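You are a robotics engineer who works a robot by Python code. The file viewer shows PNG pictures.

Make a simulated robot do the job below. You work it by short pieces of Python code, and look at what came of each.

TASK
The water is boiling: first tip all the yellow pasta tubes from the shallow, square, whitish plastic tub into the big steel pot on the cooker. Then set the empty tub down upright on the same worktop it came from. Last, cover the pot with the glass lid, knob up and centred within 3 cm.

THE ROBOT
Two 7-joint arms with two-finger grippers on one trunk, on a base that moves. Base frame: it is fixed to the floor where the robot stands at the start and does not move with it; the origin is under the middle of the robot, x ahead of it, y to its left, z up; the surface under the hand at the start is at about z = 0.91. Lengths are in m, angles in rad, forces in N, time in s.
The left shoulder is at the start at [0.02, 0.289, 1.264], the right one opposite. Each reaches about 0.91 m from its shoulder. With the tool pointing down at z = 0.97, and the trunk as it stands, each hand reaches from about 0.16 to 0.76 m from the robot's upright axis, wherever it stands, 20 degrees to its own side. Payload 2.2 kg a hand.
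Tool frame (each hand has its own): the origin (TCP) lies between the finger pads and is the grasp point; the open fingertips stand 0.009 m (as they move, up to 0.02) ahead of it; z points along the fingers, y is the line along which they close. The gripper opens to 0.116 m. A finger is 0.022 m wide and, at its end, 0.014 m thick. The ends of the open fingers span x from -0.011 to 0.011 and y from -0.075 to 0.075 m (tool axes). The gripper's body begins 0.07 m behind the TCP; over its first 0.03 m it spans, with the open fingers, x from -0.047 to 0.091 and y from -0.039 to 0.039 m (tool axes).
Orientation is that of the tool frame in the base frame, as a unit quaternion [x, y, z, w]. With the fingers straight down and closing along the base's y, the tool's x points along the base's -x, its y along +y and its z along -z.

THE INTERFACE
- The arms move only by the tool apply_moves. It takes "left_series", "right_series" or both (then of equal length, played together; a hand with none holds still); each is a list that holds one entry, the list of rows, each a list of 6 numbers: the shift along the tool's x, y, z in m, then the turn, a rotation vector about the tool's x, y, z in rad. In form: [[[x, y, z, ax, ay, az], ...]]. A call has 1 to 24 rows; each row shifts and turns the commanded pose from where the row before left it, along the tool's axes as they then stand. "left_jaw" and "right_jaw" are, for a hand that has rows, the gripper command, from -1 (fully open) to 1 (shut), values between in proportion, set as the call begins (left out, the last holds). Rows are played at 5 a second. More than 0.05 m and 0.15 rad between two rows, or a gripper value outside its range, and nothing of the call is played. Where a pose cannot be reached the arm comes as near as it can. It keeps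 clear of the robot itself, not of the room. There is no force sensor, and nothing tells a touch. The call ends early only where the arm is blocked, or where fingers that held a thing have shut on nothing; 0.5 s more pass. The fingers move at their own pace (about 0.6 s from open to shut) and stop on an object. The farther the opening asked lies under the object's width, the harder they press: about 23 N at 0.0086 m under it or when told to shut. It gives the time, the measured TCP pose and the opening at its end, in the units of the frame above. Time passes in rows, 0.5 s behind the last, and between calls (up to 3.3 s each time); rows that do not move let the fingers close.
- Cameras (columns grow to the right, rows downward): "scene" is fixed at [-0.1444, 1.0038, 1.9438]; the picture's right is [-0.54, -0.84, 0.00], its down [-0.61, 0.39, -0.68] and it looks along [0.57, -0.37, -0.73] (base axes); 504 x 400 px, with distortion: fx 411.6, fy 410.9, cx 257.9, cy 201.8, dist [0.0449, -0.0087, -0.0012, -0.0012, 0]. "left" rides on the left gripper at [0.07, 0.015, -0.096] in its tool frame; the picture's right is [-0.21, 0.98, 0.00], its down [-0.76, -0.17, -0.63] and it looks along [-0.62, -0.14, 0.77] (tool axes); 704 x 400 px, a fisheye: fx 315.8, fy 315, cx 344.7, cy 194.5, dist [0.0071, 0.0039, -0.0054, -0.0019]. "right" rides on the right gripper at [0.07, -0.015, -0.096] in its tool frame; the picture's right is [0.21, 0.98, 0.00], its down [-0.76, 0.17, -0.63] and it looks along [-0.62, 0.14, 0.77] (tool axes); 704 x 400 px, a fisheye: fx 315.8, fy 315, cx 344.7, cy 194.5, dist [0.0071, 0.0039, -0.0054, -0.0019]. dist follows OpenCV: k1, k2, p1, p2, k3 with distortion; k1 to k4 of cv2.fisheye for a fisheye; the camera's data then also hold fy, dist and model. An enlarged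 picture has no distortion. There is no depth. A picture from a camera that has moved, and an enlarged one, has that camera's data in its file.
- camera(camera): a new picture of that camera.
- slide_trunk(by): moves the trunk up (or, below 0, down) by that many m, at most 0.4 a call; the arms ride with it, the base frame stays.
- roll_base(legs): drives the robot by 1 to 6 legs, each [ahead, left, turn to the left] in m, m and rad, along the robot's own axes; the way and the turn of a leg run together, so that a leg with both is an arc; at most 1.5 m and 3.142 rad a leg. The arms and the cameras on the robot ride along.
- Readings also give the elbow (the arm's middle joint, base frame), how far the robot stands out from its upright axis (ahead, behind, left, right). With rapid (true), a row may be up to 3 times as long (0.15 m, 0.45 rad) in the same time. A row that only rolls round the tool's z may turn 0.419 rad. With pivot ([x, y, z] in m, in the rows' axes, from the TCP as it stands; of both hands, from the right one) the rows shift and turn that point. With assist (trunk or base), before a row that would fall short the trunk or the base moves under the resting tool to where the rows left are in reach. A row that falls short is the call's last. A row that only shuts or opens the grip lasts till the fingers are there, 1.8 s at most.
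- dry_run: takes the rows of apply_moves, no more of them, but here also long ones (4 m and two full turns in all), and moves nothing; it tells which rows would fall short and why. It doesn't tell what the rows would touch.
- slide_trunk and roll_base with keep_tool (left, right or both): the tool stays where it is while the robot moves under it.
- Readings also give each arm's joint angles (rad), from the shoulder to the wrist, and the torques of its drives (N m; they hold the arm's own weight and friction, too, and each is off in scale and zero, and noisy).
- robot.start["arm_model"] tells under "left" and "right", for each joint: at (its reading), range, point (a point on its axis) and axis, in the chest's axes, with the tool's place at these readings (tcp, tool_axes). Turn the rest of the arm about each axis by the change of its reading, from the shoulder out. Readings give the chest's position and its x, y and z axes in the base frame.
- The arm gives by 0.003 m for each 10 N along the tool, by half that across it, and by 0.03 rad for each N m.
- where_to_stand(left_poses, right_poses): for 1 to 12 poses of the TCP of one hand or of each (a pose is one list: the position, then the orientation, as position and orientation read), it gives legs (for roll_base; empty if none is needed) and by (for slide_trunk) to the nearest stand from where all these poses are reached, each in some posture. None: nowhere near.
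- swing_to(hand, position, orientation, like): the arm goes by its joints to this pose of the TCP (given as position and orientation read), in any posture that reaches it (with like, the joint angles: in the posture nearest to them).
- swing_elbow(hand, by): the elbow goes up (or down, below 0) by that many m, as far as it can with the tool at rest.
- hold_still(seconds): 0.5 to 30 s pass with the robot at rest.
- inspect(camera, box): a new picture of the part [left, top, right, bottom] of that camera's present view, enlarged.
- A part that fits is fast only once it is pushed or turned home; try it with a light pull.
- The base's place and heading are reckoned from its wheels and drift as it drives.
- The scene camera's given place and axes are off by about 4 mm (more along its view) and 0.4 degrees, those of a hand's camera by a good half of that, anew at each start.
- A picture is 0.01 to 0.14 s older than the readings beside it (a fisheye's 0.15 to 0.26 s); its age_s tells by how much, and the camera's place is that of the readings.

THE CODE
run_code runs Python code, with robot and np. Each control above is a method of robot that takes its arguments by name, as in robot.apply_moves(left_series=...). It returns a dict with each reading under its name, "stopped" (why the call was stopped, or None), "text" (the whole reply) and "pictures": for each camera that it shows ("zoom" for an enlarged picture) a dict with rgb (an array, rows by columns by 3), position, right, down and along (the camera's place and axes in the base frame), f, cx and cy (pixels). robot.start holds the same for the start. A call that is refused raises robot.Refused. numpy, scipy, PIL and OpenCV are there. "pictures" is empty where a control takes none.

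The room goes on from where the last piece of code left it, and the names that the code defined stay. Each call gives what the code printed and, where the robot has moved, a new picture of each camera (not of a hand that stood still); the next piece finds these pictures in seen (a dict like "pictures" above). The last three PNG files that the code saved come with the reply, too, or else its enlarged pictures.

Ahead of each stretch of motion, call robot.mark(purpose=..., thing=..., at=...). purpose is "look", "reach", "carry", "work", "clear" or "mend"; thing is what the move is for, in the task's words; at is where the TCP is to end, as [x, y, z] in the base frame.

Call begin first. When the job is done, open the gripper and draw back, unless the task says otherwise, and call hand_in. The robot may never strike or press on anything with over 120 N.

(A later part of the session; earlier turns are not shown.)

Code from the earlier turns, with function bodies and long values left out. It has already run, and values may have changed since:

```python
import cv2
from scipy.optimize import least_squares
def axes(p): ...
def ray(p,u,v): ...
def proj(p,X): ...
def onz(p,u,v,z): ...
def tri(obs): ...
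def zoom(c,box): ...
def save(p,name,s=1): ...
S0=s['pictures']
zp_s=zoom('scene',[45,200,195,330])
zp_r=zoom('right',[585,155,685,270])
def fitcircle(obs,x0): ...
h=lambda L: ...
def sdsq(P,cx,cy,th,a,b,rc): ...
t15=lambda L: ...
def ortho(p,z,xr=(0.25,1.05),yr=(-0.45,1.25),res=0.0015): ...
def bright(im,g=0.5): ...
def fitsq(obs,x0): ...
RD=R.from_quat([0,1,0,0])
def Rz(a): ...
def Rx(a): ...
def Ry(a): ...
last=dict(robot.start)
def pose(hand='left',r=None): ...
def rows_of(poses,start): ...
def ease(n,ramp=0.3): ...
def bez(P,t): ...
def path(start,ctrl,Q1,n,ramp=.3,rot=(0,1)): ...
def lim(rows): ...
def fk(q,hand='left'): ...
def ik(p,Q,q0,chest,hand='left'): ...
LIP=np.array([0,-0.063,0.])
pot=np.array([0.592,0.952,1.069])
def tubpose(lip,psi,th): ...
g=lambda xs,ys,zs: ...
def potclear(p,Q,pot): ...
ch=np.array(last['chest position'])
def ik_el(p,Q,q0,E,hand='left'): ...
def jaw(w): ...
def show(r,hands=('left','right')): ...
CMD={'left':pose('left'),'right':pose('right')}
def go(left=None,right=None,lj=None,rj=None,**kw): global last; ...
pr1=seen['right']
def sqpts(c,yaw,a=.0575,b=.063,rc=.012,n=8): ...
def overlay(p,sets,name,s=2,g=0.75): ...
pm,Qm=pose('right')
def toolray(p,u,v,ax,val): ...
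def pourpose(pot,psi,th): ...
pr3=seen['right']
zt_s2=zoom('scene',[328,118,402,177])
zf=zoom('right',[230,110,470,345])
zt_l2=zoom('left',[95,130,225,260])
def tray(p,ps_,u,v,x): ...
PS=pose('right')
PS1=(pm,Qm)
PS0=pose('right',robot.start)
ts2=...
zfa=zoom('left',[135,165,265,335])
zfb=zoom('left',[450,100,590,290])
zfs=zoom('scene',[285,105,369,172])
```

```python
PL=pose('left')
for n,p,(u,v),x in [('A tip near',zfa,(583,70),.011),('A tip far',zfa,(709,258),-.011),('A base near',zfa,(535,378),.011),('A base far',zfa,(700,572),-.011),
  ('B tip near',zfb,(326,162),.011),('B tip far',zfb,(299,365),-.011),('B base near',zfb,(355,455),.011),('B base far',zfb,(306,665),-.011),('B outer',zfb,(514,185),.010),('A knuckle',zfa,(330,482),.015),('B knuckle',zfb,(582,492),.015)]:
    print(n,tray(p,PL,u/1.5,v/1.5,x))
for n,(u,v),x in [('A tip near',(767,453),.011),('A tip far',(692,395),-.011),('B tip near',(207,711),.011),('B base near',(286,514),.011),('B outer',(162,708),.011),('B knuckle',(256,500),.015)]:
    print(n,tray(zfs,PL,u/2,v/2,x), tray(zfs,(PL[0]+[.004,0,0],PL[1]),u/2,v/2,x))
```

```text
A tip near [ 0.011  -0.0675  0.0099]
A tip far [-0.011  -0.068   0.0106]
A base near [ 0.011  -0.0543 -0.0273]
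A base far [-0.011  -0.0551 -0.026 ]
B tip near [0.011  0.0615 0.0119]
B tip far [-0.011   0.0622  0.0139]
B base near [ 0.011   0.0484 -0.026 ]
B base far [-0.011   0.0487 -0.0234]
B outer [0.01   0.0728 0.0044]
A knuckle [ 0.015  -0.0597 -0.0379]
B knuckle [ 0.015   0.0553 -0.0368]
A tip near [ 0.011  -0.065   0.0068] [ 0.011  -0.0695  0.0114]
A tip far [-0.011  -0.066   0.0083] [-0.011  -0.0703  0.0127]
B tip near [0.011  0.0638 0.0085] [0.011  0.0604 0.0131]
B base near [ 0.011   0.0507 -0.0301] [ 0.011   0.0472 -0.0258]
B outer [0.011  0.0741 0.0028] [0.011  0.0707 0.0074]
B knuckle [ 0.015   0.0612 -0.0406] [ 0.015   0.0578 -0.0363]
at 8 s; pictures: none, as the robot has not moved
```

```python
from scipy.interpolate import PchipInterpolator as PI
tubc=np.array([0.6486+0.0018,0.0131+0.002,0.9455]); YAW=0.0429+0.0624
overlay(pr3,[(sqpts(tubc,YAW),(255,0,0))],'a.png')
print('pan handle tip',tri([(zp_s,857/2,350/2),(zp_r,170,261),(zfb,532/1.5,94/1.5)]))
print('pot handle',[onz(zp_s,u/2,v/2,1.05).round(3) for u,v in[(835,125),(903,215),(100,480),(160,600)]], tri([(zp_r,205,308),(zfb,622/1.5,175/1.5)]))
def cyl(r,z0,z1): return np.array([[r*np.cos(a),r*np.sin(a),z] for a in np.linspace(0,6.28,24) for z in np.linspace(z0,z1,4)])
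sph=np.random.default_rng(0).normal(size=(500,3)); sph/=np.linalg.norm(sph,axis=1)[:,None]
HAND=np.vstack([g((-.027,.027),(-.04,.04),(-.13,-.07)),g((-.047,-.027),(-.022,.022),(-.15,-.075)),cyl(.043,-.17,-.13),sph*.062+[0,0,-.208],g((.055,.1),(-.035,.035),(-.135,-.085))])
def potclear(p,Q,pot):
    X=p+Q.apply(HAND)-pot; r=np.hypot(X[:,0],X[:,1]); d1=np.hypot(r-.127,np.maximum(X[:,2],0)).min()
    d2=np.linalg.norm(np.maximum(np.c_[np.abs(X[:,0])-.045,np.abs(np.abs(X[:,1])-.148)-.028,X[:,2]+.012],0),axis=1).min()
    return float(d1.round(3)),float(d2.round(3))
QT=Rz(-np.pi/2)*RD     # tool in tub frame; camera on the +y side
GOFF=np.array([0,0.004,-0.003])
def tubpose(lip,psi,th):
    T=Rz(psi)*Rx(th); return np.array(lip)+T.apply(GOFF-LIP), T*QT
def pourpose(pot,psi,th):
    d=np.degrees(th)
    off=PI([0,25,50,90,130],[-0.115,-0.055,-0.005,0.025,0.01])(d); hz=PI([0,45,85,100,115,130],[0.085,0.05,0.035,0.045,0.075,0.115])(d)
    return tubpose(pot+Rz(psi).apply([0,off,hz]),psi,th)
PG=tubc+Rz(YAW).apply(GOFF); QG=Rz(YAW)*QT; PRE=PG+[0,0,.04]
pp=path(CMD['right'],[[0.63,0.04,1.09],PRE],QG,15,rot=(0,.97)); print(lim(rows_of(pp,CMD['right'])))
for psi,B in [(-.6,.85),(-.8,.85),(-1.0,.85),(-1.3,.88),(.7,.9)]:
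    potr=pot-[0,B,0]; P0=pourpose(potr,psi,0)
    lift=path((PG,QG),[PG+[-0.01,0,.16],P0[0]],P0[1],12,rot=(.15,1))
    pour=[pourpose(potr,psi,t) for t in np.radians([20,40,60,75,90,105,118,130,100,70,40,0])]
    print(psi,B,robot.dry_run(right_series=[rows_of(pp[4::5]+[(PG,QG)]+lift[3::4]+pour,CMD['right'])])['text'])
    q=np.array(last['right_joint angles'])
    for i,(p_,Q_) in enumerate(pp+[(PG,QG)]+lift+pour):
        q,e=ik(p_,Q_,q,ch,'right')
        if i in(15,27,29,31,33,35): print('  ',p_,q.round(2),round(e,4),(fk(q,'right')[2][3]+ch).round(2),potclear(p_,Q_,potr))
```

```text
pan handle tip (array([0.5399, 0.823 , 0.9942]), [0.0025030002720658638, 0.0015243131681672245, 0.0030935023870294277])
pot handle [array([0.624, 0.789, 1.05 ]), array([0.558, 0.785, 1.05 ]), array([0.612, 1.127, 1.05 ]), array([0.542, 1.122, 1.05 ])] (array([0.5546, 0.8317, 1.0356]), [0.0005522851988658783, 0.0005522851988659005])
(15, np.float64(0.016), np.float64(0.1678))
-0.6 0.85 right hand would fall short: row 4 (row 4: the arm is stretched; short by 0.021 m and 0.0 rad; another posture of the arm reaches the last pose; with assist the robot looks for a place from which the rows are in reach)
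   [0.65   0.0191 0.9425] [ 1.44 -0.38  1.01  0.18 -1.09 -1.35  2.  ] 0.0212 [ 0.34 -0.13  1.21] (0.001, 0.0)
   [0.5649 0.0624 1.151 ] [ 2.09 -0.27  0.81  0.91 -0.59 -1.31  3.  ] 0.0003 [ 0.33 -0.17  1.42] (0.158, 0.168)
   [0.61   0.1283 1.1625] [ 2.16 -0.14  0.78  1.26 -0.53 -0.42  3.  ] 0.0006 [ 0.33 -0.22  1.45] (0.14, 0.147)
   [0.6144 0.1348 1.1693] [ 2.05 -0.01  0.77  1.53 -0.6   0.41  2.9 ] 0.0003 [ 0.35 -0.27  1.41] (0.092, 0.104)
   [0.5971 0.1095 1.187 ] [ 1.83  0.1   0.84  1.59 -0.9   0.99  2.86] 0.0002 [ 0.38 -0.3   1.34] (0.029, 0.037)
   [0.5746 0.0766 1.2373] [ 1.72  0.13  0.9   1.55 -1.11  1.37  2.87] 0.0001 [ 0.38 -0.31  1.3 ] (0.011, 0.017)
-0.8 0.85 right hand would fall short: row 4, 7, 8, 9, 10, 18, 19 (row 4: the arm is stretched; short by 0.021 m and 0.0 rad; another posture of the arm reaches the last pose; with assist the robot looks for a place from which the rows are in reach)
   [0.65   0.0191 0.9425] [ 1.44 -0.38  1.01  0.18 -1.09 -1.35  2.  ] 0.0212 [ 0.34 -0.13  1.21] (0.001, 0.0)
   [0.5576 0.0686 1.151 ] [ 2.23 -0.4   0.48  0.96 -0.14 -1.22  3.  ] 0.0282 [ 0.3  -0.13  1.44] (0.158, 0.169)
   [0.6148 0.1242 1.1625] [ 2.31 -0.32  0.53  1.29 -0.1  -0.31  2.98] 0.0005 [ 0.29 -0.16  1.48] (0.14, 0.149)
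   [0.6205 0.1297 1.1693] [ 2.2  -0.2   0.6   1.58 -0.24  0.59  2.92] 0.0003 [ 0.32 -0.2   1.45] (0.092, 0.107)
   [0.5985 0.1083 1.187 ] [ 2.01 -0.14  0.59  1.64 -0.47  1.26  2.89] 0.0002 [ 0.35 -0.22  1.39] (0.029, 0.057)
   [0.5699 0.0806 1.2373] [ 1.92 -0.13  0.61  1.6  -0.64  1.69  2.86] 0.0001 [ 0.36 -0.22  1.36] (0.011, 0.041)
-1.0 0.85 right hand would fall short: row 4, 7, 8, 9, 10, 11, 12, 13, 14, 15 (row 4: the arm is stretched; short by 0.021 m and 0.0 rad; another posture of the arm reaches the last pose; with assist the robot looks for a place from which the rows are in reach)
   [0.65   0.0191 0.9425] [ 1.44 -0.38  1.01  0.18 -1.09 -1.35  2.  ] 0.0212 [ 0.34 -0.13  1.21] (0.001, 0.0)
   [0.5516 0.0761 1.151 ] [ 2.32 -0.4   0.37  1.1   0.07 -1.12  3.  ] 0.1473 [ 0.28 -0.14  1.47] (0.158, 0.17)
   [0.6188 0.1192 1.1625] [ 2.39 -0.4   0.42  1.34  0.12 -0.26  3.  ] 0.0611 [ 0.27 -0.14  1.49] (0.14, 0.152)
   [0.6254 0.1235 1.1693] [ 2.29 -0.36  0.51  1.59  0.11  0.66  2.9 ] 0.0004 [ 0.29 -0.15  1.47] (0.092, 0.113)
   [0.5997 0.1069 1.187 ] [ 2.13 -0.38  0.46  1.66 -0.06  1.38  2.97] 0.0002 [ 0.32 -0.14  1.42] (0.029, 0.074)
   [0.5661 0.0854 1.2373] [ 2.05 -0.4   0.43  1.62 -0.16  1.84  2.96] 0.0001 [ 0.32 -0.14  1.39] (0.011, 0.063)
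-1.3 0.88 right hand would fall short: row 4, 7, 8, 9, 10, 11, 12, 13, 14, 15, 16, 17, 18, 19 (row 4: the arm is stretched; short by 0.021 m and 0.0 rad; another posture of the arm reaches the last pose; with assist the robot looks for a place from which the rows are in reach)
   [0.65   0.0191 0.9425] [ 1.44 -0.38  1.01  0.18 -1.09 -1.35  2.  ] 0.0212 [ 0.34 -0.13  1.21] (0.001, 0.018)
   [0.5457 0.0592 1.151 ] [ 2.43 -0.4   0.24  1.32  0.35 -0.99  3.  ] 0.2654 [ 0.26 -0.14  1.5 ] (0.158, 0.176)
   [0.6227 0.0805 1.1625] [ 2.47 -0.4   0.33  1.51  0.37 -0.15  3.  ] 0.1788 [ 0.25 -0.14  1.51] (0.14, 0.157)
   [0.6303 0.0826 1.1693] [ 2.31 -0.37  0.56  1.63  0.57  0.81  2.63] 0.0007 [ 0.28 -0.14  1.47] (0.092, 0.122)
   [0.6008 0.0744 1.187 ] [ 2.13 -0.4   0.53  1.68  0.25  1.5   2.79] 0.0003 [ 0.31 -0.13  1.42] (0.029, 0.099)
   [0.5624 0.0638 1.2373] [ 2.05 -0.4   0.51  1.64  0.05  1.94  2.75] 0.0001 [ 0.32 -0.13  1.39] (0.011, 0.1)
0.7 0.9 right hand would fall short: row 4, 11, 12, 13, 14, 15, 16, 17 (row 4: the arm is stretched; short by 0.021 m and 0.0 rad; another posture of the arm reaches the last pose; with assist the robot looks for a place from which the rows are in reach)
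   [0.65   0.0191 0.9425] [ 1.44 -0.38  1.01  0.18 -1.09 -1.35  2.  ] 0.0212 [ 0.34 -0.13  1.21] (0.012, 0.038)
   [0.6229 0.0153 1.151 ] [ 1.86 -0.18  1.16  0.66 -1.03 -1.53  1.63] 0.0 [ 0.36 -0.2   1.35] (0.158, 0.168)
   [0.5715 0.0763 1.1625] [ 1.69 -0.14  1.45  0.52 -0.69 -1.63  1.56] 0.0003 [ 0.37 -0.21  1.3 ] (0.14, 0.148)
   [0.5664 0.0824 1.1693] [ 1.5  -0.22  1.69  0.19 -0.43 -1.83  1.45] 0.0231 [ 0.37 -0.18  1.24] (0.092, 0.105)
   [0.5861 0.059  1.187 ] [ 1.35 -0.18  1.91  0.18 -0.19 -1.9   1.52] 0.0826 [ 0.37 -0.19  1.2 ] (0.029, 0.048)
   [0.6118 0.0285 1.2373] [ 1.29 -0.19  2.13  0.18  0.04 -1.9   1.67] 0.0961 [ 0.36 -0.19  1.18] (0.011, 0.029)
at 8 s; pictures: scene, a.png
```

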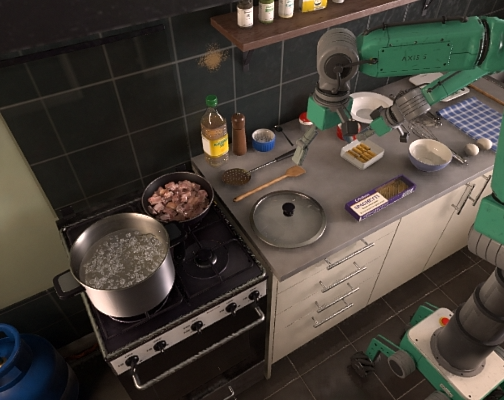

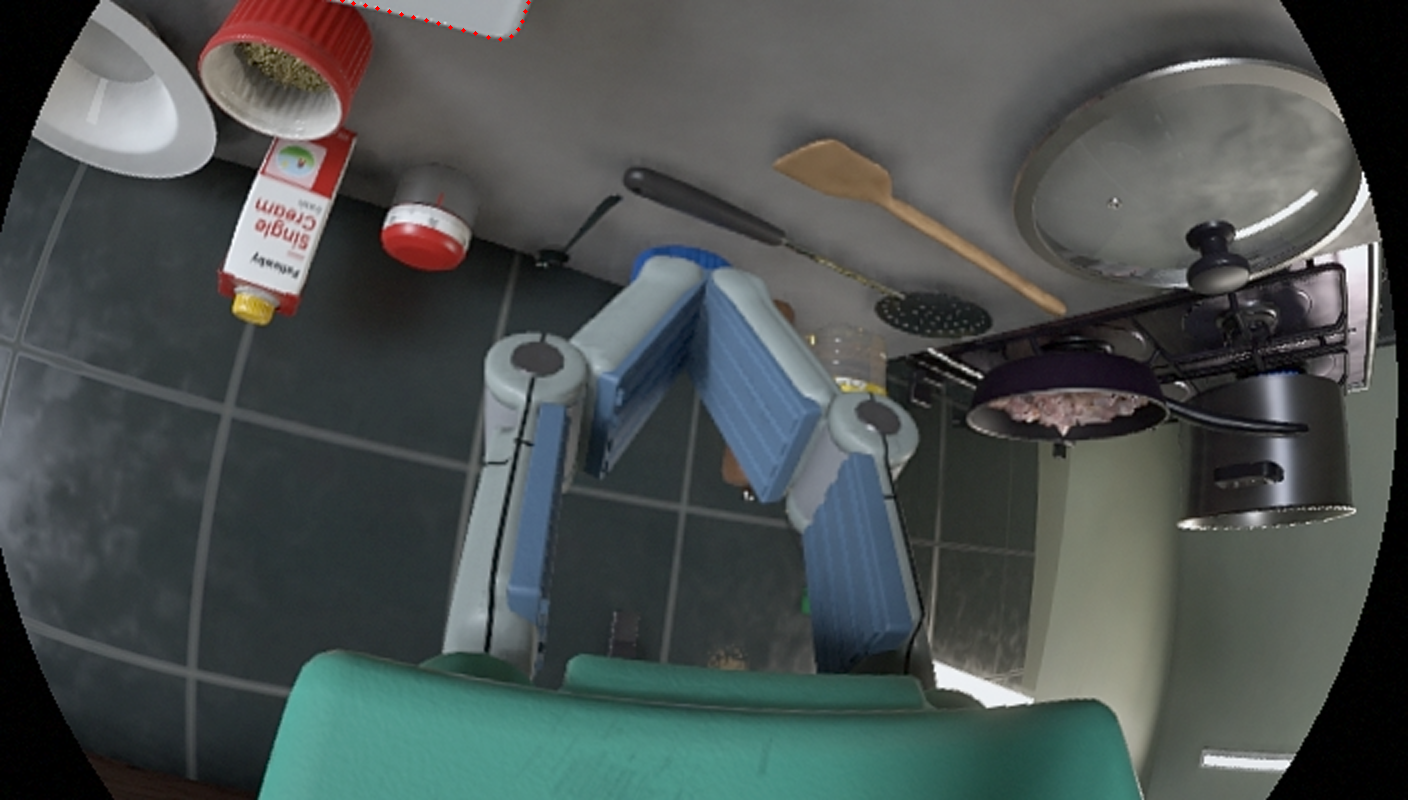

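```python
robot.mark(purpose='mend',thing='plastic tub with the pasta',at=[float(x) for x in PG])
r=robot.roll_base(legs=[[0,0.18,0]],keep_tool='right'); last=r; show(r)
CMD={'left':pose('left'),'right':pose('right')}
PRE=PG+[0,0,.032]
pp=path(CMD['right'],[[0.645,0.03,1.10],PRE],QG,17,ramp=.2); print(lim(rows_of(pp,CMD['right'])))
d=robot.dry_run(right_series=[rows_of(pp+[(PG,QG),(PG+[0,0,.05],QG)],CMD['right'])])['text']; print(d)
if d.startswith('every') and r['stopped'] is None: r=go(right=pp,rj=-1)
```

```text
t 12.3 stopped None base [-0.0002, 0.1749, 0.002] chest [0.0031, 0.1814, 1.2627]
left [0.3527, 0.6952, 1.3808] [0.001, 1.0, 0.0, -0.001] w 0.1143 q [2.889, -0.154, -0.878, 1.676, 0.295, -1.422, -0.895] tq [11.39, -3.87, -3.94, -8.11, -0.05, 0.05, -0.07] el [0.1309, 0.4356, 1.6135]
right [0.5812, 0.1268, 1.1033] [-0.175, 0.932, 0.057, 0.311] w 0.0001 q [2.176, 0.239, 0.834, 1.82, -1.84, -0.646, 1.396] tq [17.05, 0.87, 6.94, -3.2, -0.5, 0.12, -0.19] el [0.3272, -0.173, 1.4503]
(17, np.float64(0.0139), np.float64(0.1314))
every row is in reach
right (17, np.float64(0.0139), np.float64(0.1314))
t 16.3 stopped None base [-0.0002, 0.175, 0.002] chest [0.0041, 0.1802, 1.2631]
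right [0.6505, 0.0195, 0.973] [0.668, 0.744, 0.0, -0.001] w 0.1141 q [1.765, 0.161, 0.836, 1.002, -0.979, -1.122, 2.093] tq [22.03, 0.72, 5.55, -3.11, -0.04, 0.18, -0.17] el [0.3784, -0.1428, 1.313]
 err [ 0.0005  0.0004 -0.0015] [0.0013 0.0015 0.0022]
at 16 s; pictures: scene, right, left
```

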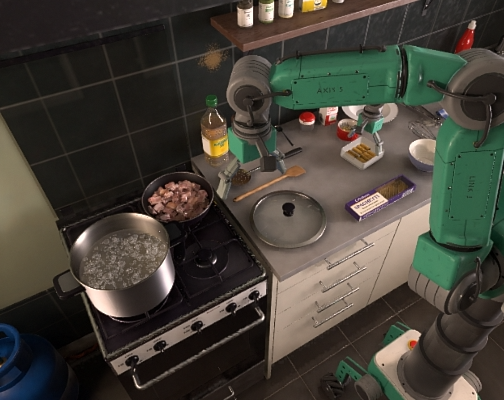

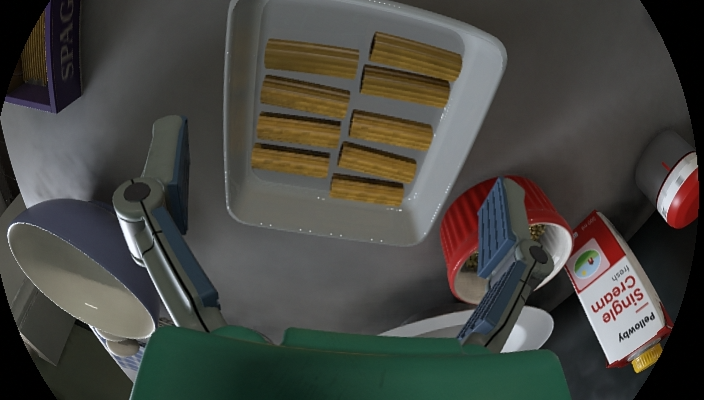

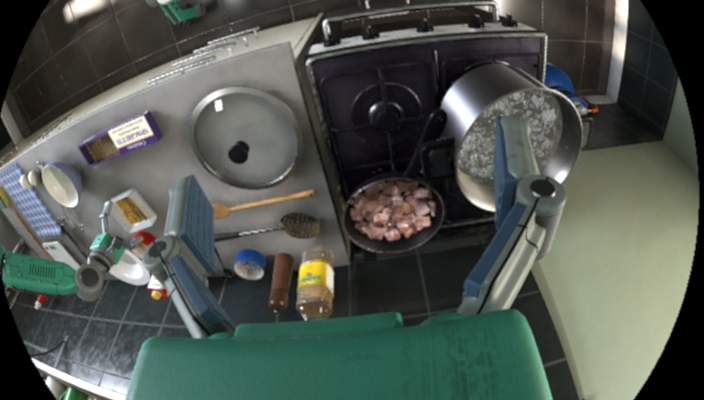

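```python
pr4=seen['right']; pl4=seen['left']; PS=pose('right')
tips=PS[0]+PS[1].apply([[x,y,.009] for x in(-.011,.011) for y in(-.0645,.0645)])
overlay(pr4,[(sqpts(tubc,YAW),(255,0,0)),(tips,(0,255,0))],'a.png')
z4=zoom('right',[205,0,525,260]); save(bright(z4['rgb'],.8),'b.png',1.5)
z4l=zoom('left',[90,175,180,265]); overlay(z4l,[(sqpts(tubc,YAW),(255,0,0)),(tips,(0,255,0))],'c.png',1.5)
```

```text
at 16 s; pictures: a.png, b.png, c.png
```

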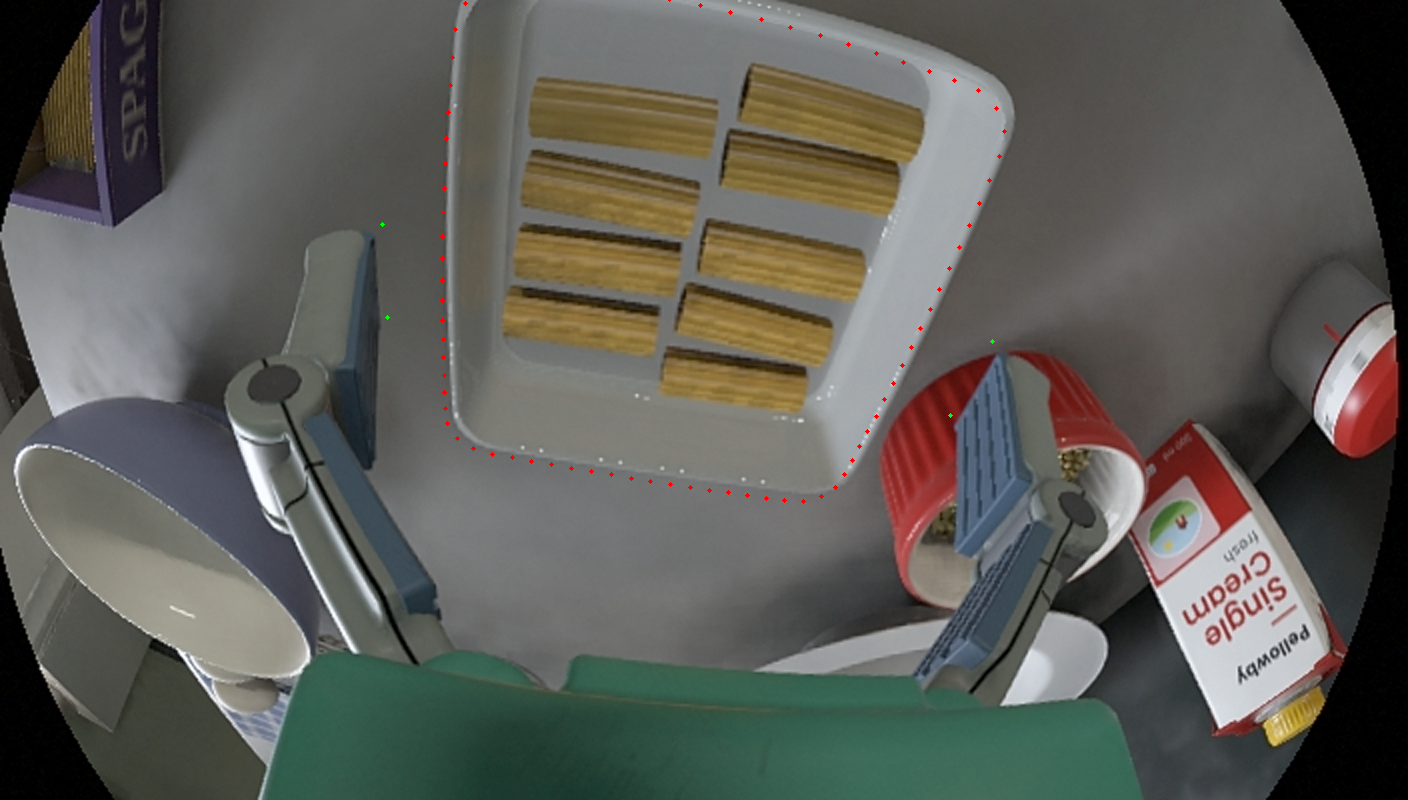

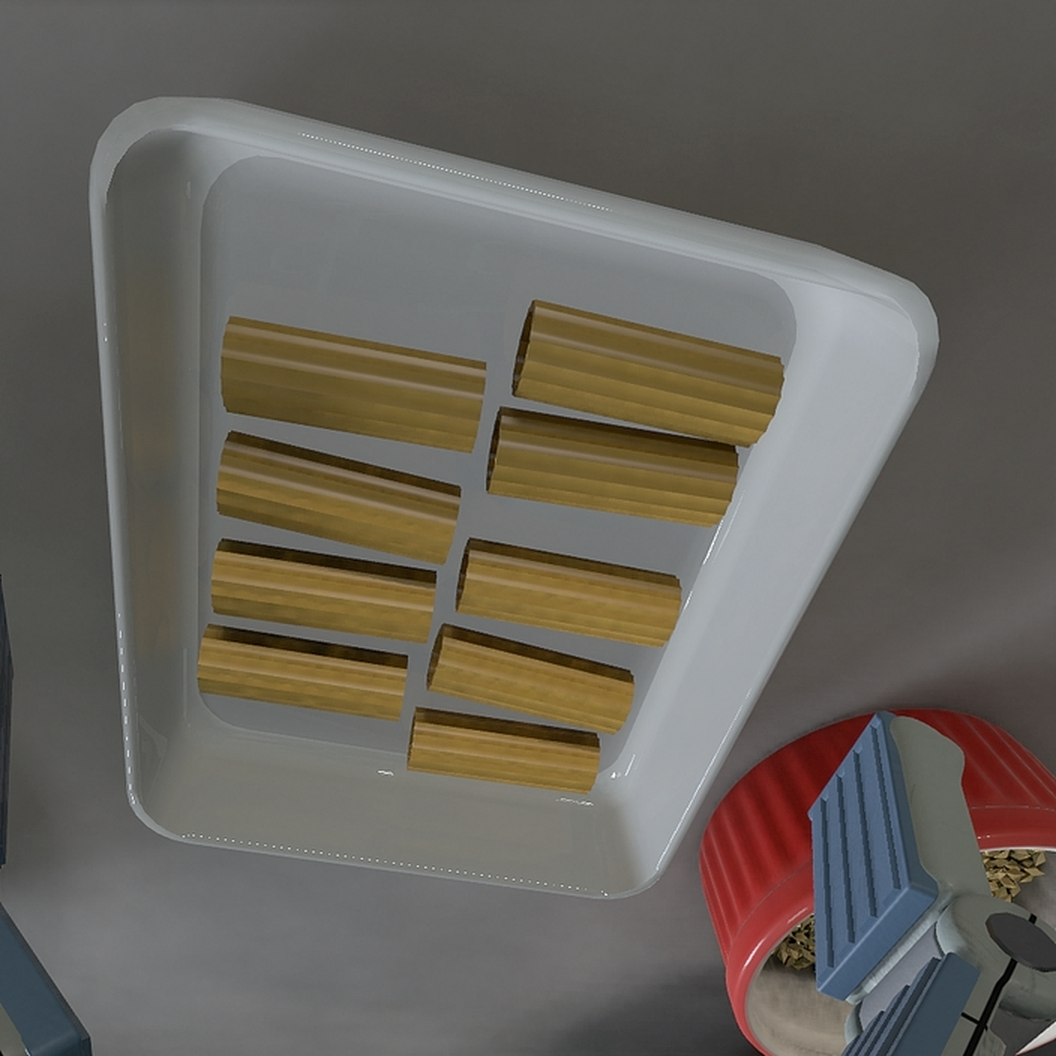

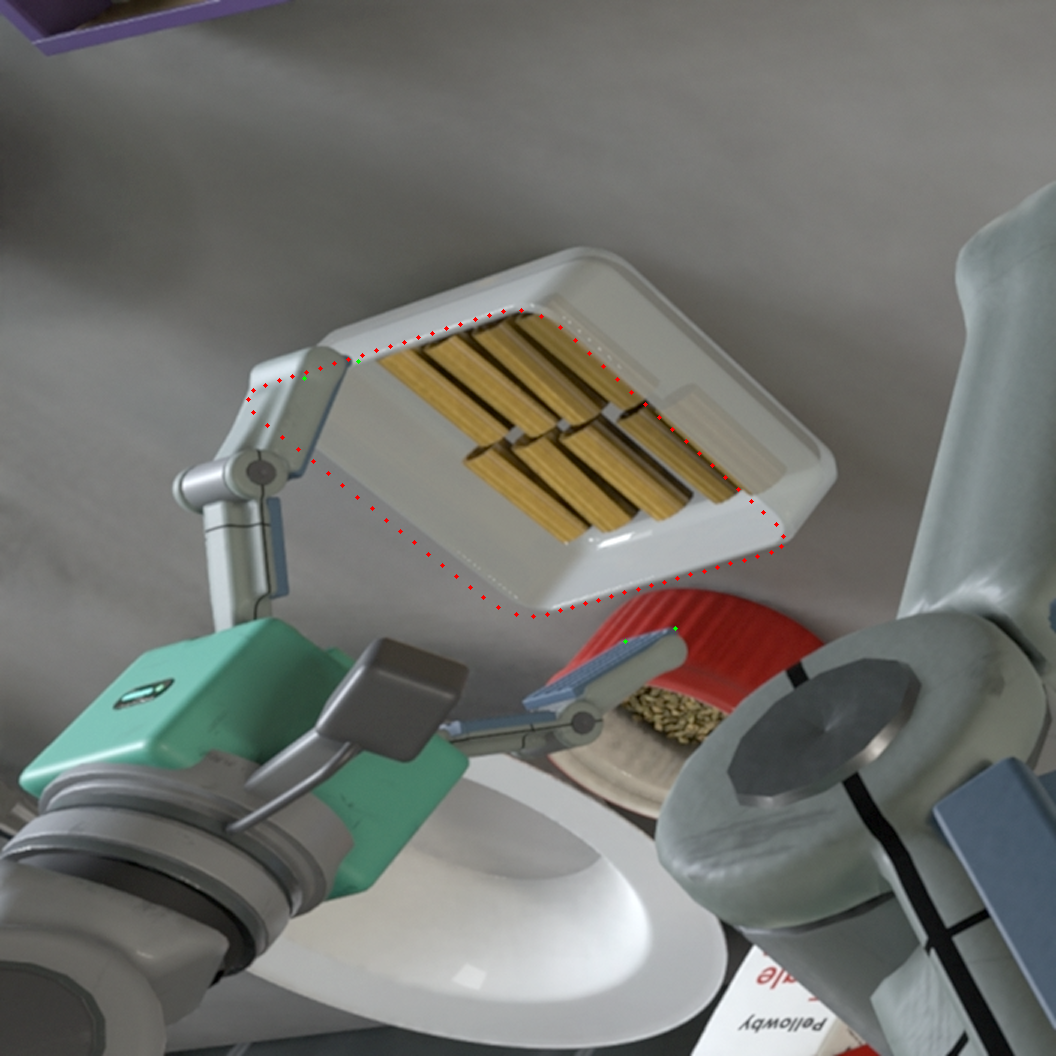

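```python
t4=t15([(89,195),(100,370),(114,590),(127,795),(145,827),(185,843),(400,871),(610,898),(655,884),(750,715),(850,533),(932,370),(939,335),(925,292),(100,140),(135,103)])
o=least_squares(lambda x:[sdsq(onz(z4,u,v,x[3]),x[0],x[1],x[2],.0573,.0627,.012) for u,v in t4],[.652,.018,0.1,.945]); print(o.x,np.abs(o.fun).max())
tubc=np.array([o.x[0],o.x[1],o.x[3]]); YAW=o.x[2]
print('tub in tool',PS[1].inv().apply(tubc-PS[0]))
PG=tubc+Rz(YAW).apply(GOFF+[0.0007,0,0]); QG=Rz(YAW)*QT; print(PG)
```

```text
[0.6516 0.0192 0.1284 0.9469] 0.000689582966629328
tub in tool [-0.0004  0.0011  0.0261]
[0.6518 0.0233 0.9439]
at 16 s; pictures: none, as the robot has not moved
```

```python
PG=PG+[0,0,0.0007]
r=go(right=path(CMD['right'],[PG+[0,0,.012],PG],QG,4,ramp=.4,rot=(0,.6)))
r=go(right=[CMD['right']]*3,rj=1)
GRASP=pose('right')
```

```text
right (4, np.float64(0.0103), np.float64(0.0131))
t 17.6 stopped None base [-0.0002, 0.175, 0.002] chest [0.0041, 0.1804, 1.2632]
right [0.6522, 0.0241, 0.9437] [0.661, 0.75, -0.002, -0.001] w 0.1141 q [1.698, 0.14, 0.852, 0.949, -1.012, -1.107, 2.073] tq [22.87, 1.22, 5.73, -2.97, -0.08, 0.19, -0.15] el [0.3852, -0.1346, 1.2913]
 err [ 0.0004  0.0008 -0.0009] [-0.0017  0.0041 -0.0024]
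right (3, np.float64(0.0), np.float64(0.0))
t 18.8 stopped None base [-0.0002, 0.175, 0.002] chest [0.0039, 0.1804, 1.2633]
right [0.6525, 0.0246, 0.945] [0.661, 0.75, 0.003, -0.001] w 0.1084 q [1.7, 0.145, 0.852, 0.956, -1.011, -1.1, 2.072] tq [21.09, 0.58, 5.09, -3.07, -0.06, -0.04, -0.23] el [0.3831, -0.1366, 1.2875]
 err [0.0007 0.0013 0.0004] [ 0.0058 -0.0025 -0.0024]
at 19 s; pictures: scene, right
```

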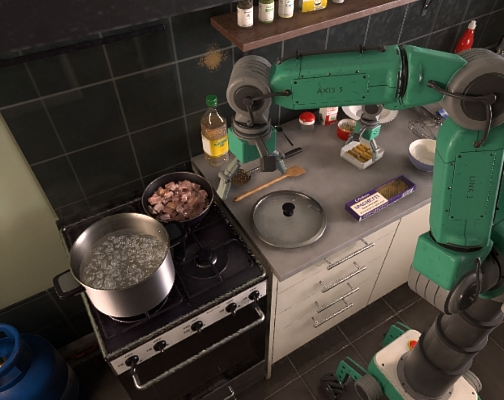

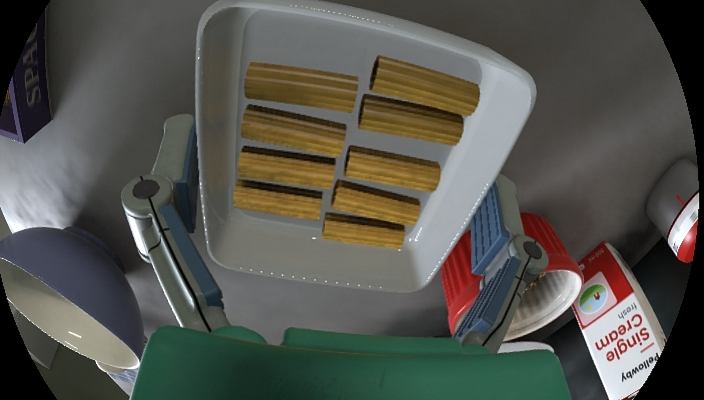

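```python
pr5=seen['right']
robot.mark(purpose='carry',thing='plastic tub with the pasta',at=[0.565,0.912,1.151])
r=go(right=path(CMD['right'],[PG+[0,0,.02]],QG,4,ramp=.4))
pr6=r['pictures'].get('right') or robot.camera(camera='right')['pictures']['right']
def cmp(a,b,name,box=(170,0,570,320),s=3):
    A=cv2.cvtColor(a['rgb'],cv2.COLOR_RGB2GRAY);Bb=cv2.cvtColor(b['rgb'],cv2.COLOR_RGB2GRAY)
    im=np.dstack([A,Bb,Bb])[box[1]:box[3],box[0]:box[2]]; save(bright(im,.7),name,s)
cmp(pr5,pr6,'a.png')
```

```text
right (4, np.float64(0.0068), np.float64(0.0))
t 19.9 stopped None base [-0.0002, 0.175, 0.002] chest [0.0042, 0.1802, 1.2633]
right [0.6523, 0.023, 0.9637] [0.661, 0.75, 0.002, -0.001] w 0.1084 q [1.737, 0.15, 0.85, 0.976, -0.995, -1.119, 2.075] tq [22.2, 0.27, 6.04, -3.37, 0.16, 0.01, -0.16] el [0.3788, -0.1383, 1.3062]
 err [ 0.0005 -0.0003 -0.0009] [ 0.0043 -0.0011 -0.0024]
at 20 s; pictures: scene, right, a.png
```

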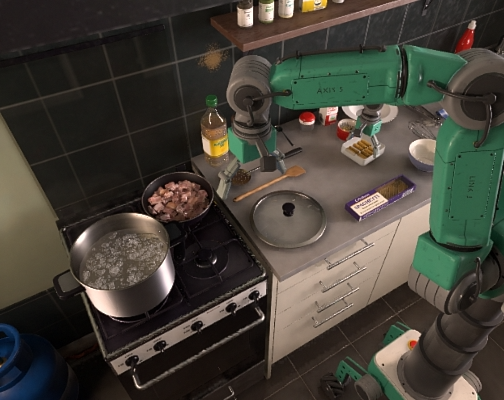

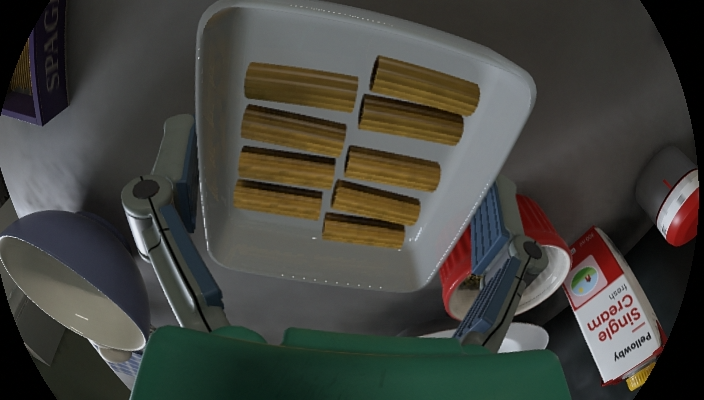

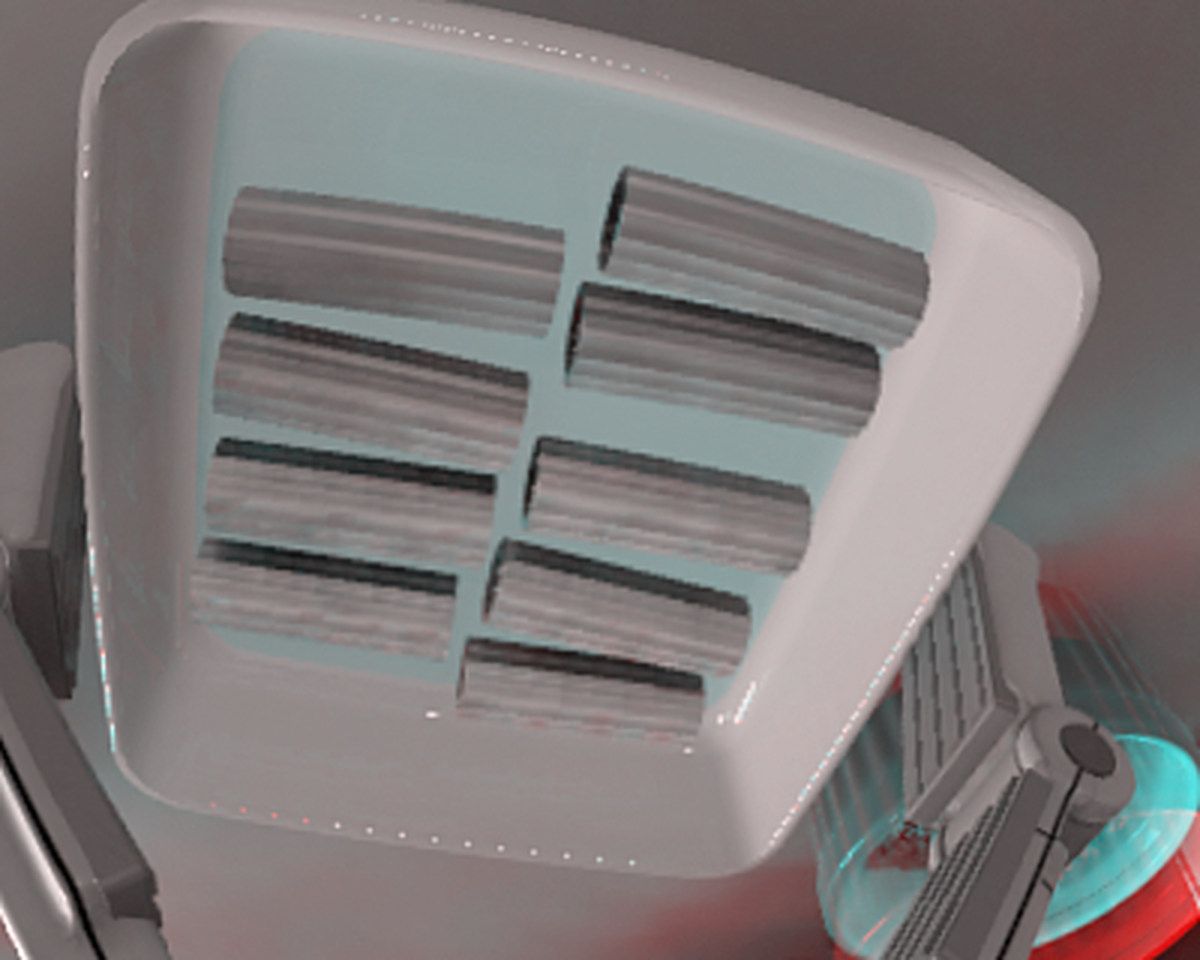

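```python
ch=np.array(last['chest position']); b0=last['robot x, y, heading'][1]
def potclear(p,Q,pot):
    X=p+Q.apply(HAND)-pot; r=np.hypot(X[:,0],X[:,1]); d1=np.hypot(r-.127,np.maximum(X[:,2],0)).min()
    d2=np.linalg.norm(np.maximum(np.c_[np.abs(X[:,0])-.043,np.abs(np.abs(X[:,1])-.148)-.028,X[:,2]+.022],0),axis=1).min()
    return float(d1.round(3)),float(d2.round(3))
def pourpose(pot,psi,th):
    d=np.degrees(th)
    off=PI([0,25,50,90,115,135],[-0.11,-0.055,-0.008,0.02,0.005,-0.015])(d); hz=PI([0,45,85,100,115,135],[0.085,0.05,0.035,0.045,0.075,0.125])(d)
    return tubpose(pot+Rz(psi).apply([0,off,hz]),psi,th)
for psi,B in [(-.5,.85),(-.6,.85),(-.6,.9),(-.7,.9),(-.8,.93)]:
    potr=pot-[0,B-b0,0]; P0=pourpose(potr,psi,0)
    lift=path(CMD['right'],[PG+[-0.01,0,.16],P0[0]],P0[1],10,rot=(.15,1))
    pour=[pourpose(potr,psi,t) for t in np.radians([20,40,60,75,90,105,120,135,100,70,40,0])]
    print(psi,B,robot.dry_run(right_series=[rows_of(lift+pour,CMD['right'])])['text'])
    q=np.array(last['right_joint angles'])
    for i,(p_,Q_) in enumerate(lift+pour):
        q,e=ik(p_,Q_,q,ch,'right')
        if i in(9,12,15,16,17): print('  ',p_,q.round(2),round(e,4),(fk(q,'right')[2][3]+ch).round(2),potclear(p_,Q_,potr))
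```

```text
-0.5 0.85 every row is in reach
   [0.5714 0.2393 1.151 ] [ 2.03 -0.23  0.93  0.88 -0.73 -1.37  2.94] 0.0 [ 0.34 -0.    1.4 ] (0.159, 0.178)
   [0.6104 0.3107 1.1678] [ 2.04  0.04  0.9   1.43 -0.79 -0.04  2.99] 0.0006 [ 0.35 -0.1   1.41] (0.12, 0.135)
   [0.5913 0.2757 1.187 ] [ 1.72  0.23  1.    1.59 -1.15  0.82  2.9 ] 0.0002 [ 0.38 -0.17  1.3 ] (0.035, 0.04)
   [0.5776 0.2506 1.2149] [ 1.64  0.27  1.04  1.59 -1.29  1.05  2.92] 0.0002 [ 0.38 -0.18  1.27] (0.032, 0.025)
   [0.5631 0.2241 1.2435] [ 1.57  0.27  1.09  1.56 -1.4   1.28  2.94] 0.0002 [ 0.38 -0.18  1.25] (0.023, 0.014)
-0.6 0.85 every row is in reach
   [0.5677 0.2415 1.151 ] [ 2.08 -0.27  0.82  0.9  -0.6  -1.33  3.  ] 0.0003 [0.33 0.01 1.42] (0.159, 0.178)
   [0.6137 0.3087 1.1678] [ 2.15 -0.06  0.75  1.47 -0.55  0.08  2.96] 0.0005 [ 0.34 -0.07  1.44] (0.12, 0.135)
   [0.5912 0.2758 1.187 ] [ 1.84  0.13  0.83  1.64 -0.9   1.    2.85] 0.0002 [ 0.38 -0.14  1.34] (0.035, 0.05)
   [0.575  0.2522 1.2149] [ 1.77  0.16  0.86  1.64 -1.04  1.24  2.85] 0.0002 [ 0.38 -0.15  1.32] (0.032, 0.038)
   [0.558  0.2273 1.2435] [ 1.71  0.18  0.9   1.61 -1.17  1.47  2.85] 0.0001 [ 0.38 -0.15  1.29] (0.023, 0.028)
-0.6 0.9 every row is in reach
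   [0.5677 0.1915 1.151 ] [ 2.13 -0.14  0.82  1.08 -0.63 -1.26  3.  ] 0.0002 [ 0.33 -0.04  1.44] (0.159, 0.178)
   [0.6137 0.2587 1.1678] [ 2.16  0.07  0.75  1.57 -0.63  0.09  2.96] 0.0005 [ 0.34 -0.12  1.45] (0.12, 0.135)
   [0.5912 0.2258 1.187 ] [ 1.83  0.28  0.85  1.72 -1.01  0.97  2.85] 0.0002 [ 0.37 -0.19  1.34] (0.035, 0.05)
   [0.575  0.2022 1.2149] [ 1.75  0.31  0.89  1.72 -1.15  1.2   2.86] 0.0002 [ 0.37 -0.2   1.31] (0.032, 0.038)
   [0.558  0.1773 1.2435] [ 1.68  0.33  0.93  1.69 -1.28  1.42  2.86] 0.0001 [ 0.37 -0.2   1.29] (0.023, 0.028)
-0.7 0.9 every row is in reach
   [0.5643 0.1941 1.151 ] [ 2.21 -0.22  0.64  1.09 -0.41 -1.2   3.  ] 0.0002 [ 0.32 -0.01  1.46] (0.159, 0.179)
   [0.6168 0.2564 1.1678] [ 2.24 -0.02  0.65  1.6  -0.44  0.19  2.95] 0.0005 [ 0.32 -0.09  1.47] (0.12, 0.136)
   [0.5911 0.2259 1.187 ] [ 1.93  0.16  0.71  1.76 -0.79  1.14  2.83] 0.0002 [ 0.37 -0.15  1.37] (0.035, 0.061)
   [0.5726 0.204  1.2149] [ 1.86  0.19  0.73  1.76 -0.94  1.39  2.81] 0.0002 [ 0.37 -0.16  1.35] (0.032, 0.051)
   [0.5532 0.1809 1.2435] [ 1.8   0.21  0.77  1.73 -1.07  1.61  2.8 ] 0.0001 [ 0.38 -0.17  1.33] (0.023, 0.041)
-0.8 0.93 every row is in reach
   [0.5612 0.167  1.151 ] [ 2.29 -0.23  0.52  1.19 -0.27 -1.13  3.  ] 0.0001 [ 0.3  -0.01  1.48] (0.159, 0.179)
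   [0.6196 0.2238 1.1678] [ 2.31 -0.03  0.57  1.68 -0.32  0.26  2.95] 0.0004 [ 0.31 -0.08  1.49] (0.12, 0.137)
   [0.591 0.196 1.187] [ 2.01  0.12  0.6   1.83 -0.67  1.27  2.82] 0.0002 [ 0.36 -0.14  1.39] (0.035, 0.068)
   [0.5704 0.1761 1.2149] [ 1.94  0.15  0.62  1.83 -0.8   1.53  2.8 ] 0.0002 [ 0.37 -0.15  1.37] (0.032, 0.063)
   [0.5488 0.155  1.2435] [ 1.89  0.17  0.64  1.8  -0.93  1.76  2.77] 0.0001 [ 0.37 -0.15  1.35] (0.023, 0.055)
at 20 s; pictures: scene
```

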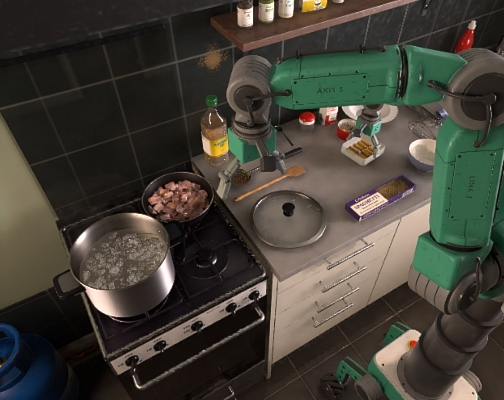

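```python
def ppose(pot,deg): return pourpose(pot,float(PI([0,50,100,135],[-.42,-.58,-.68,-.69])(deg)),np.radians(deg))
B=.88; potr=pot-[0,B-b0,0]; P0=ppose(potr,0)
lift=path(CMD['right'],[PG+[-0.01,0.01,.16],P0[0]],P0[1],12,ramp=.4,rot=(.1,1))
pour=[ppose(potr,t) for t in [20,40,60,75,90,105,120,135,100,70,40,0]]
d=robot.dry_run(right_series=[rows_of(lift+pour,CMD['right'])])['text']; print(d)
if d.startswith('every'):
    r=go(right=lift)
    if r['stopped'] is None and abs(r['right_width']-0.1084)<0.0006:
        r=robot.roll_base(legs=[[0,B-b0,0]]); last=r; show(r); print(r['text'])
        CMD={'left':pose('left'),'right':pose('right')}
```

```text
every row is in reach
right (12, np.float64(0.0344), np.float64(0.0713))
t 22.9 stopped None base [-0.0002, 0.175, 0.002] chest [0.0046, 0.1825, 1.2626]
right [0.5735, 0.2074, 1.152] [0.838, 0.545, 0.002, -0.001] w 0.1084 q [2.079, -0.124, 0.93, 1.037, -0.757, -1.314, 2.869] tq [19.93, 4.44, 5.37, -4.25, 0.04, 0.16, -0.1] el [0.3423, -0.0428, 1.4233]
 err [-0.001  -0.0003  0.001 ] [ 0.0039 -0.0023  0.0025]
t 26.9 stopped None base [0.0036, 0.8845, -0.013] chest [0.0092, 0.8857, 1.2643]
left [0.3648, 1.3917, 1.3825] [0.005, 1.0, 0.001, -0.001] w 0.1143 q [2.892, -0.162, -0.874, 1.679, 0.297, -1.426, -0.892] tq [10.74, -3.62, -4.1, -8.49, -0.05, 0.12, -0.02] el [0.1342, 1.1374, 1.61]
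right [0.5793, 0.9001, 1.1518] [0.841, 0.541, 0.003, -0.003] w 0.1084 q [2.08, -0.115, 0.93, 1.047, -0.757, -1.309, 2.868] tq [19.48, 3.7, 5.81, -4.19, 0.18, 0.05, -0.13] el [0.3454, 0.6582, 1.4207]
time: 26.9
left_position: [0.3648, 1.3917, 1.3825]
left_orientation: [0.005, 1.0, 0.001, -0.001]
left_width: 0.1143
left_joint angles: [2.892, -0.162, -0.874, 1.679, 0.297, -1.426, -0.892]
left_joint torques: [10.74, -3.62, -4.1, -8.49, -0.05, 0.12, -0.02]
left_elbow: [0.1342, 1.1374, 1.61]
right_position: [0.5793, 0.9001, 1.1518]
right_orientation: [0.841, 0.541, 0.003, -0.003]
right_width: 0.1084
right_joint angles: [2.08, -0.115, 0.93, 1.047, -0.757, -1.309, 2.868]
right_joint torques: [19.48, 3.7, 5.81, -4.19, 0.18, 0.05, -0.13]
right_elbow: [0.3454, 0.6582, 1.4207]
trunk travel left (down, up): [-0.408, 0.082]
robot x, y, heading: [0.0036, 0.8845, -0.013]
stands out: [0.645, 0.278, 0.588, 0.35]
chest position: [0.0092, 0.8857, 1.2643]
chest axes: [[0.9999, -0.0127, -0.0039], [0.0127, 0.9999, -0.0014], [0.0039, 0.0014, 1.0]]
at 27 s; pictures: scene, right, left
```

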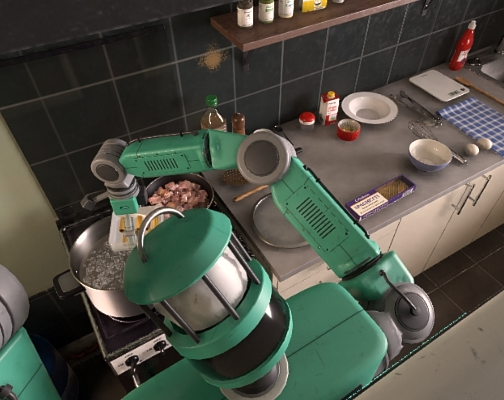

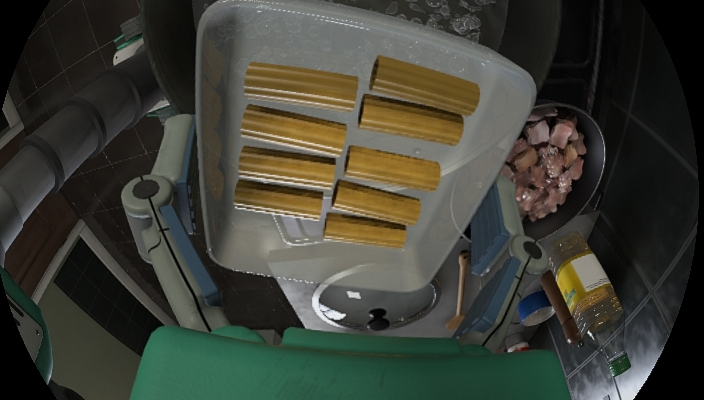

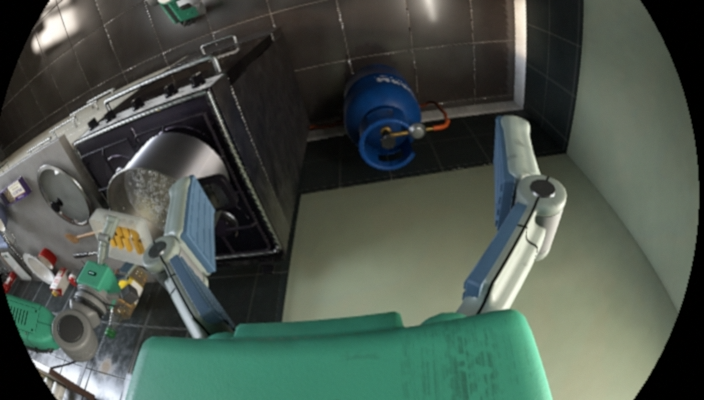

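```python
def circ(c,r,n=60): return np.array([c+r*np.array([np.cos(a),np.sin(a),0]) for a in np.linspace(0,2*np.pi,n,endpoint=False)])
pr7=seen['right']; PS=pose('right')
T=PS[1]*QT.inv(); tc=PS[0]-T.apply(GOFF)
sets=[(circ(pot,.1255),(255,0,0)),(sqpts(tc,T),(0,255,0)),(circ(np.array([.544,.44,.921]),.125),(0,128,255))]
overlay(pr7,sets,'a.png',g=.55)
z7l=zoom('left',[75,115,245,285]); overlay(z7l,sets,'b.png',1.5)
z7s=zoom('scene',[45,190,195,320]); overlay(z7s,sets,'c.png',2)
```

```text
at 27 s; pictures: a.png, b.png, c.png
```

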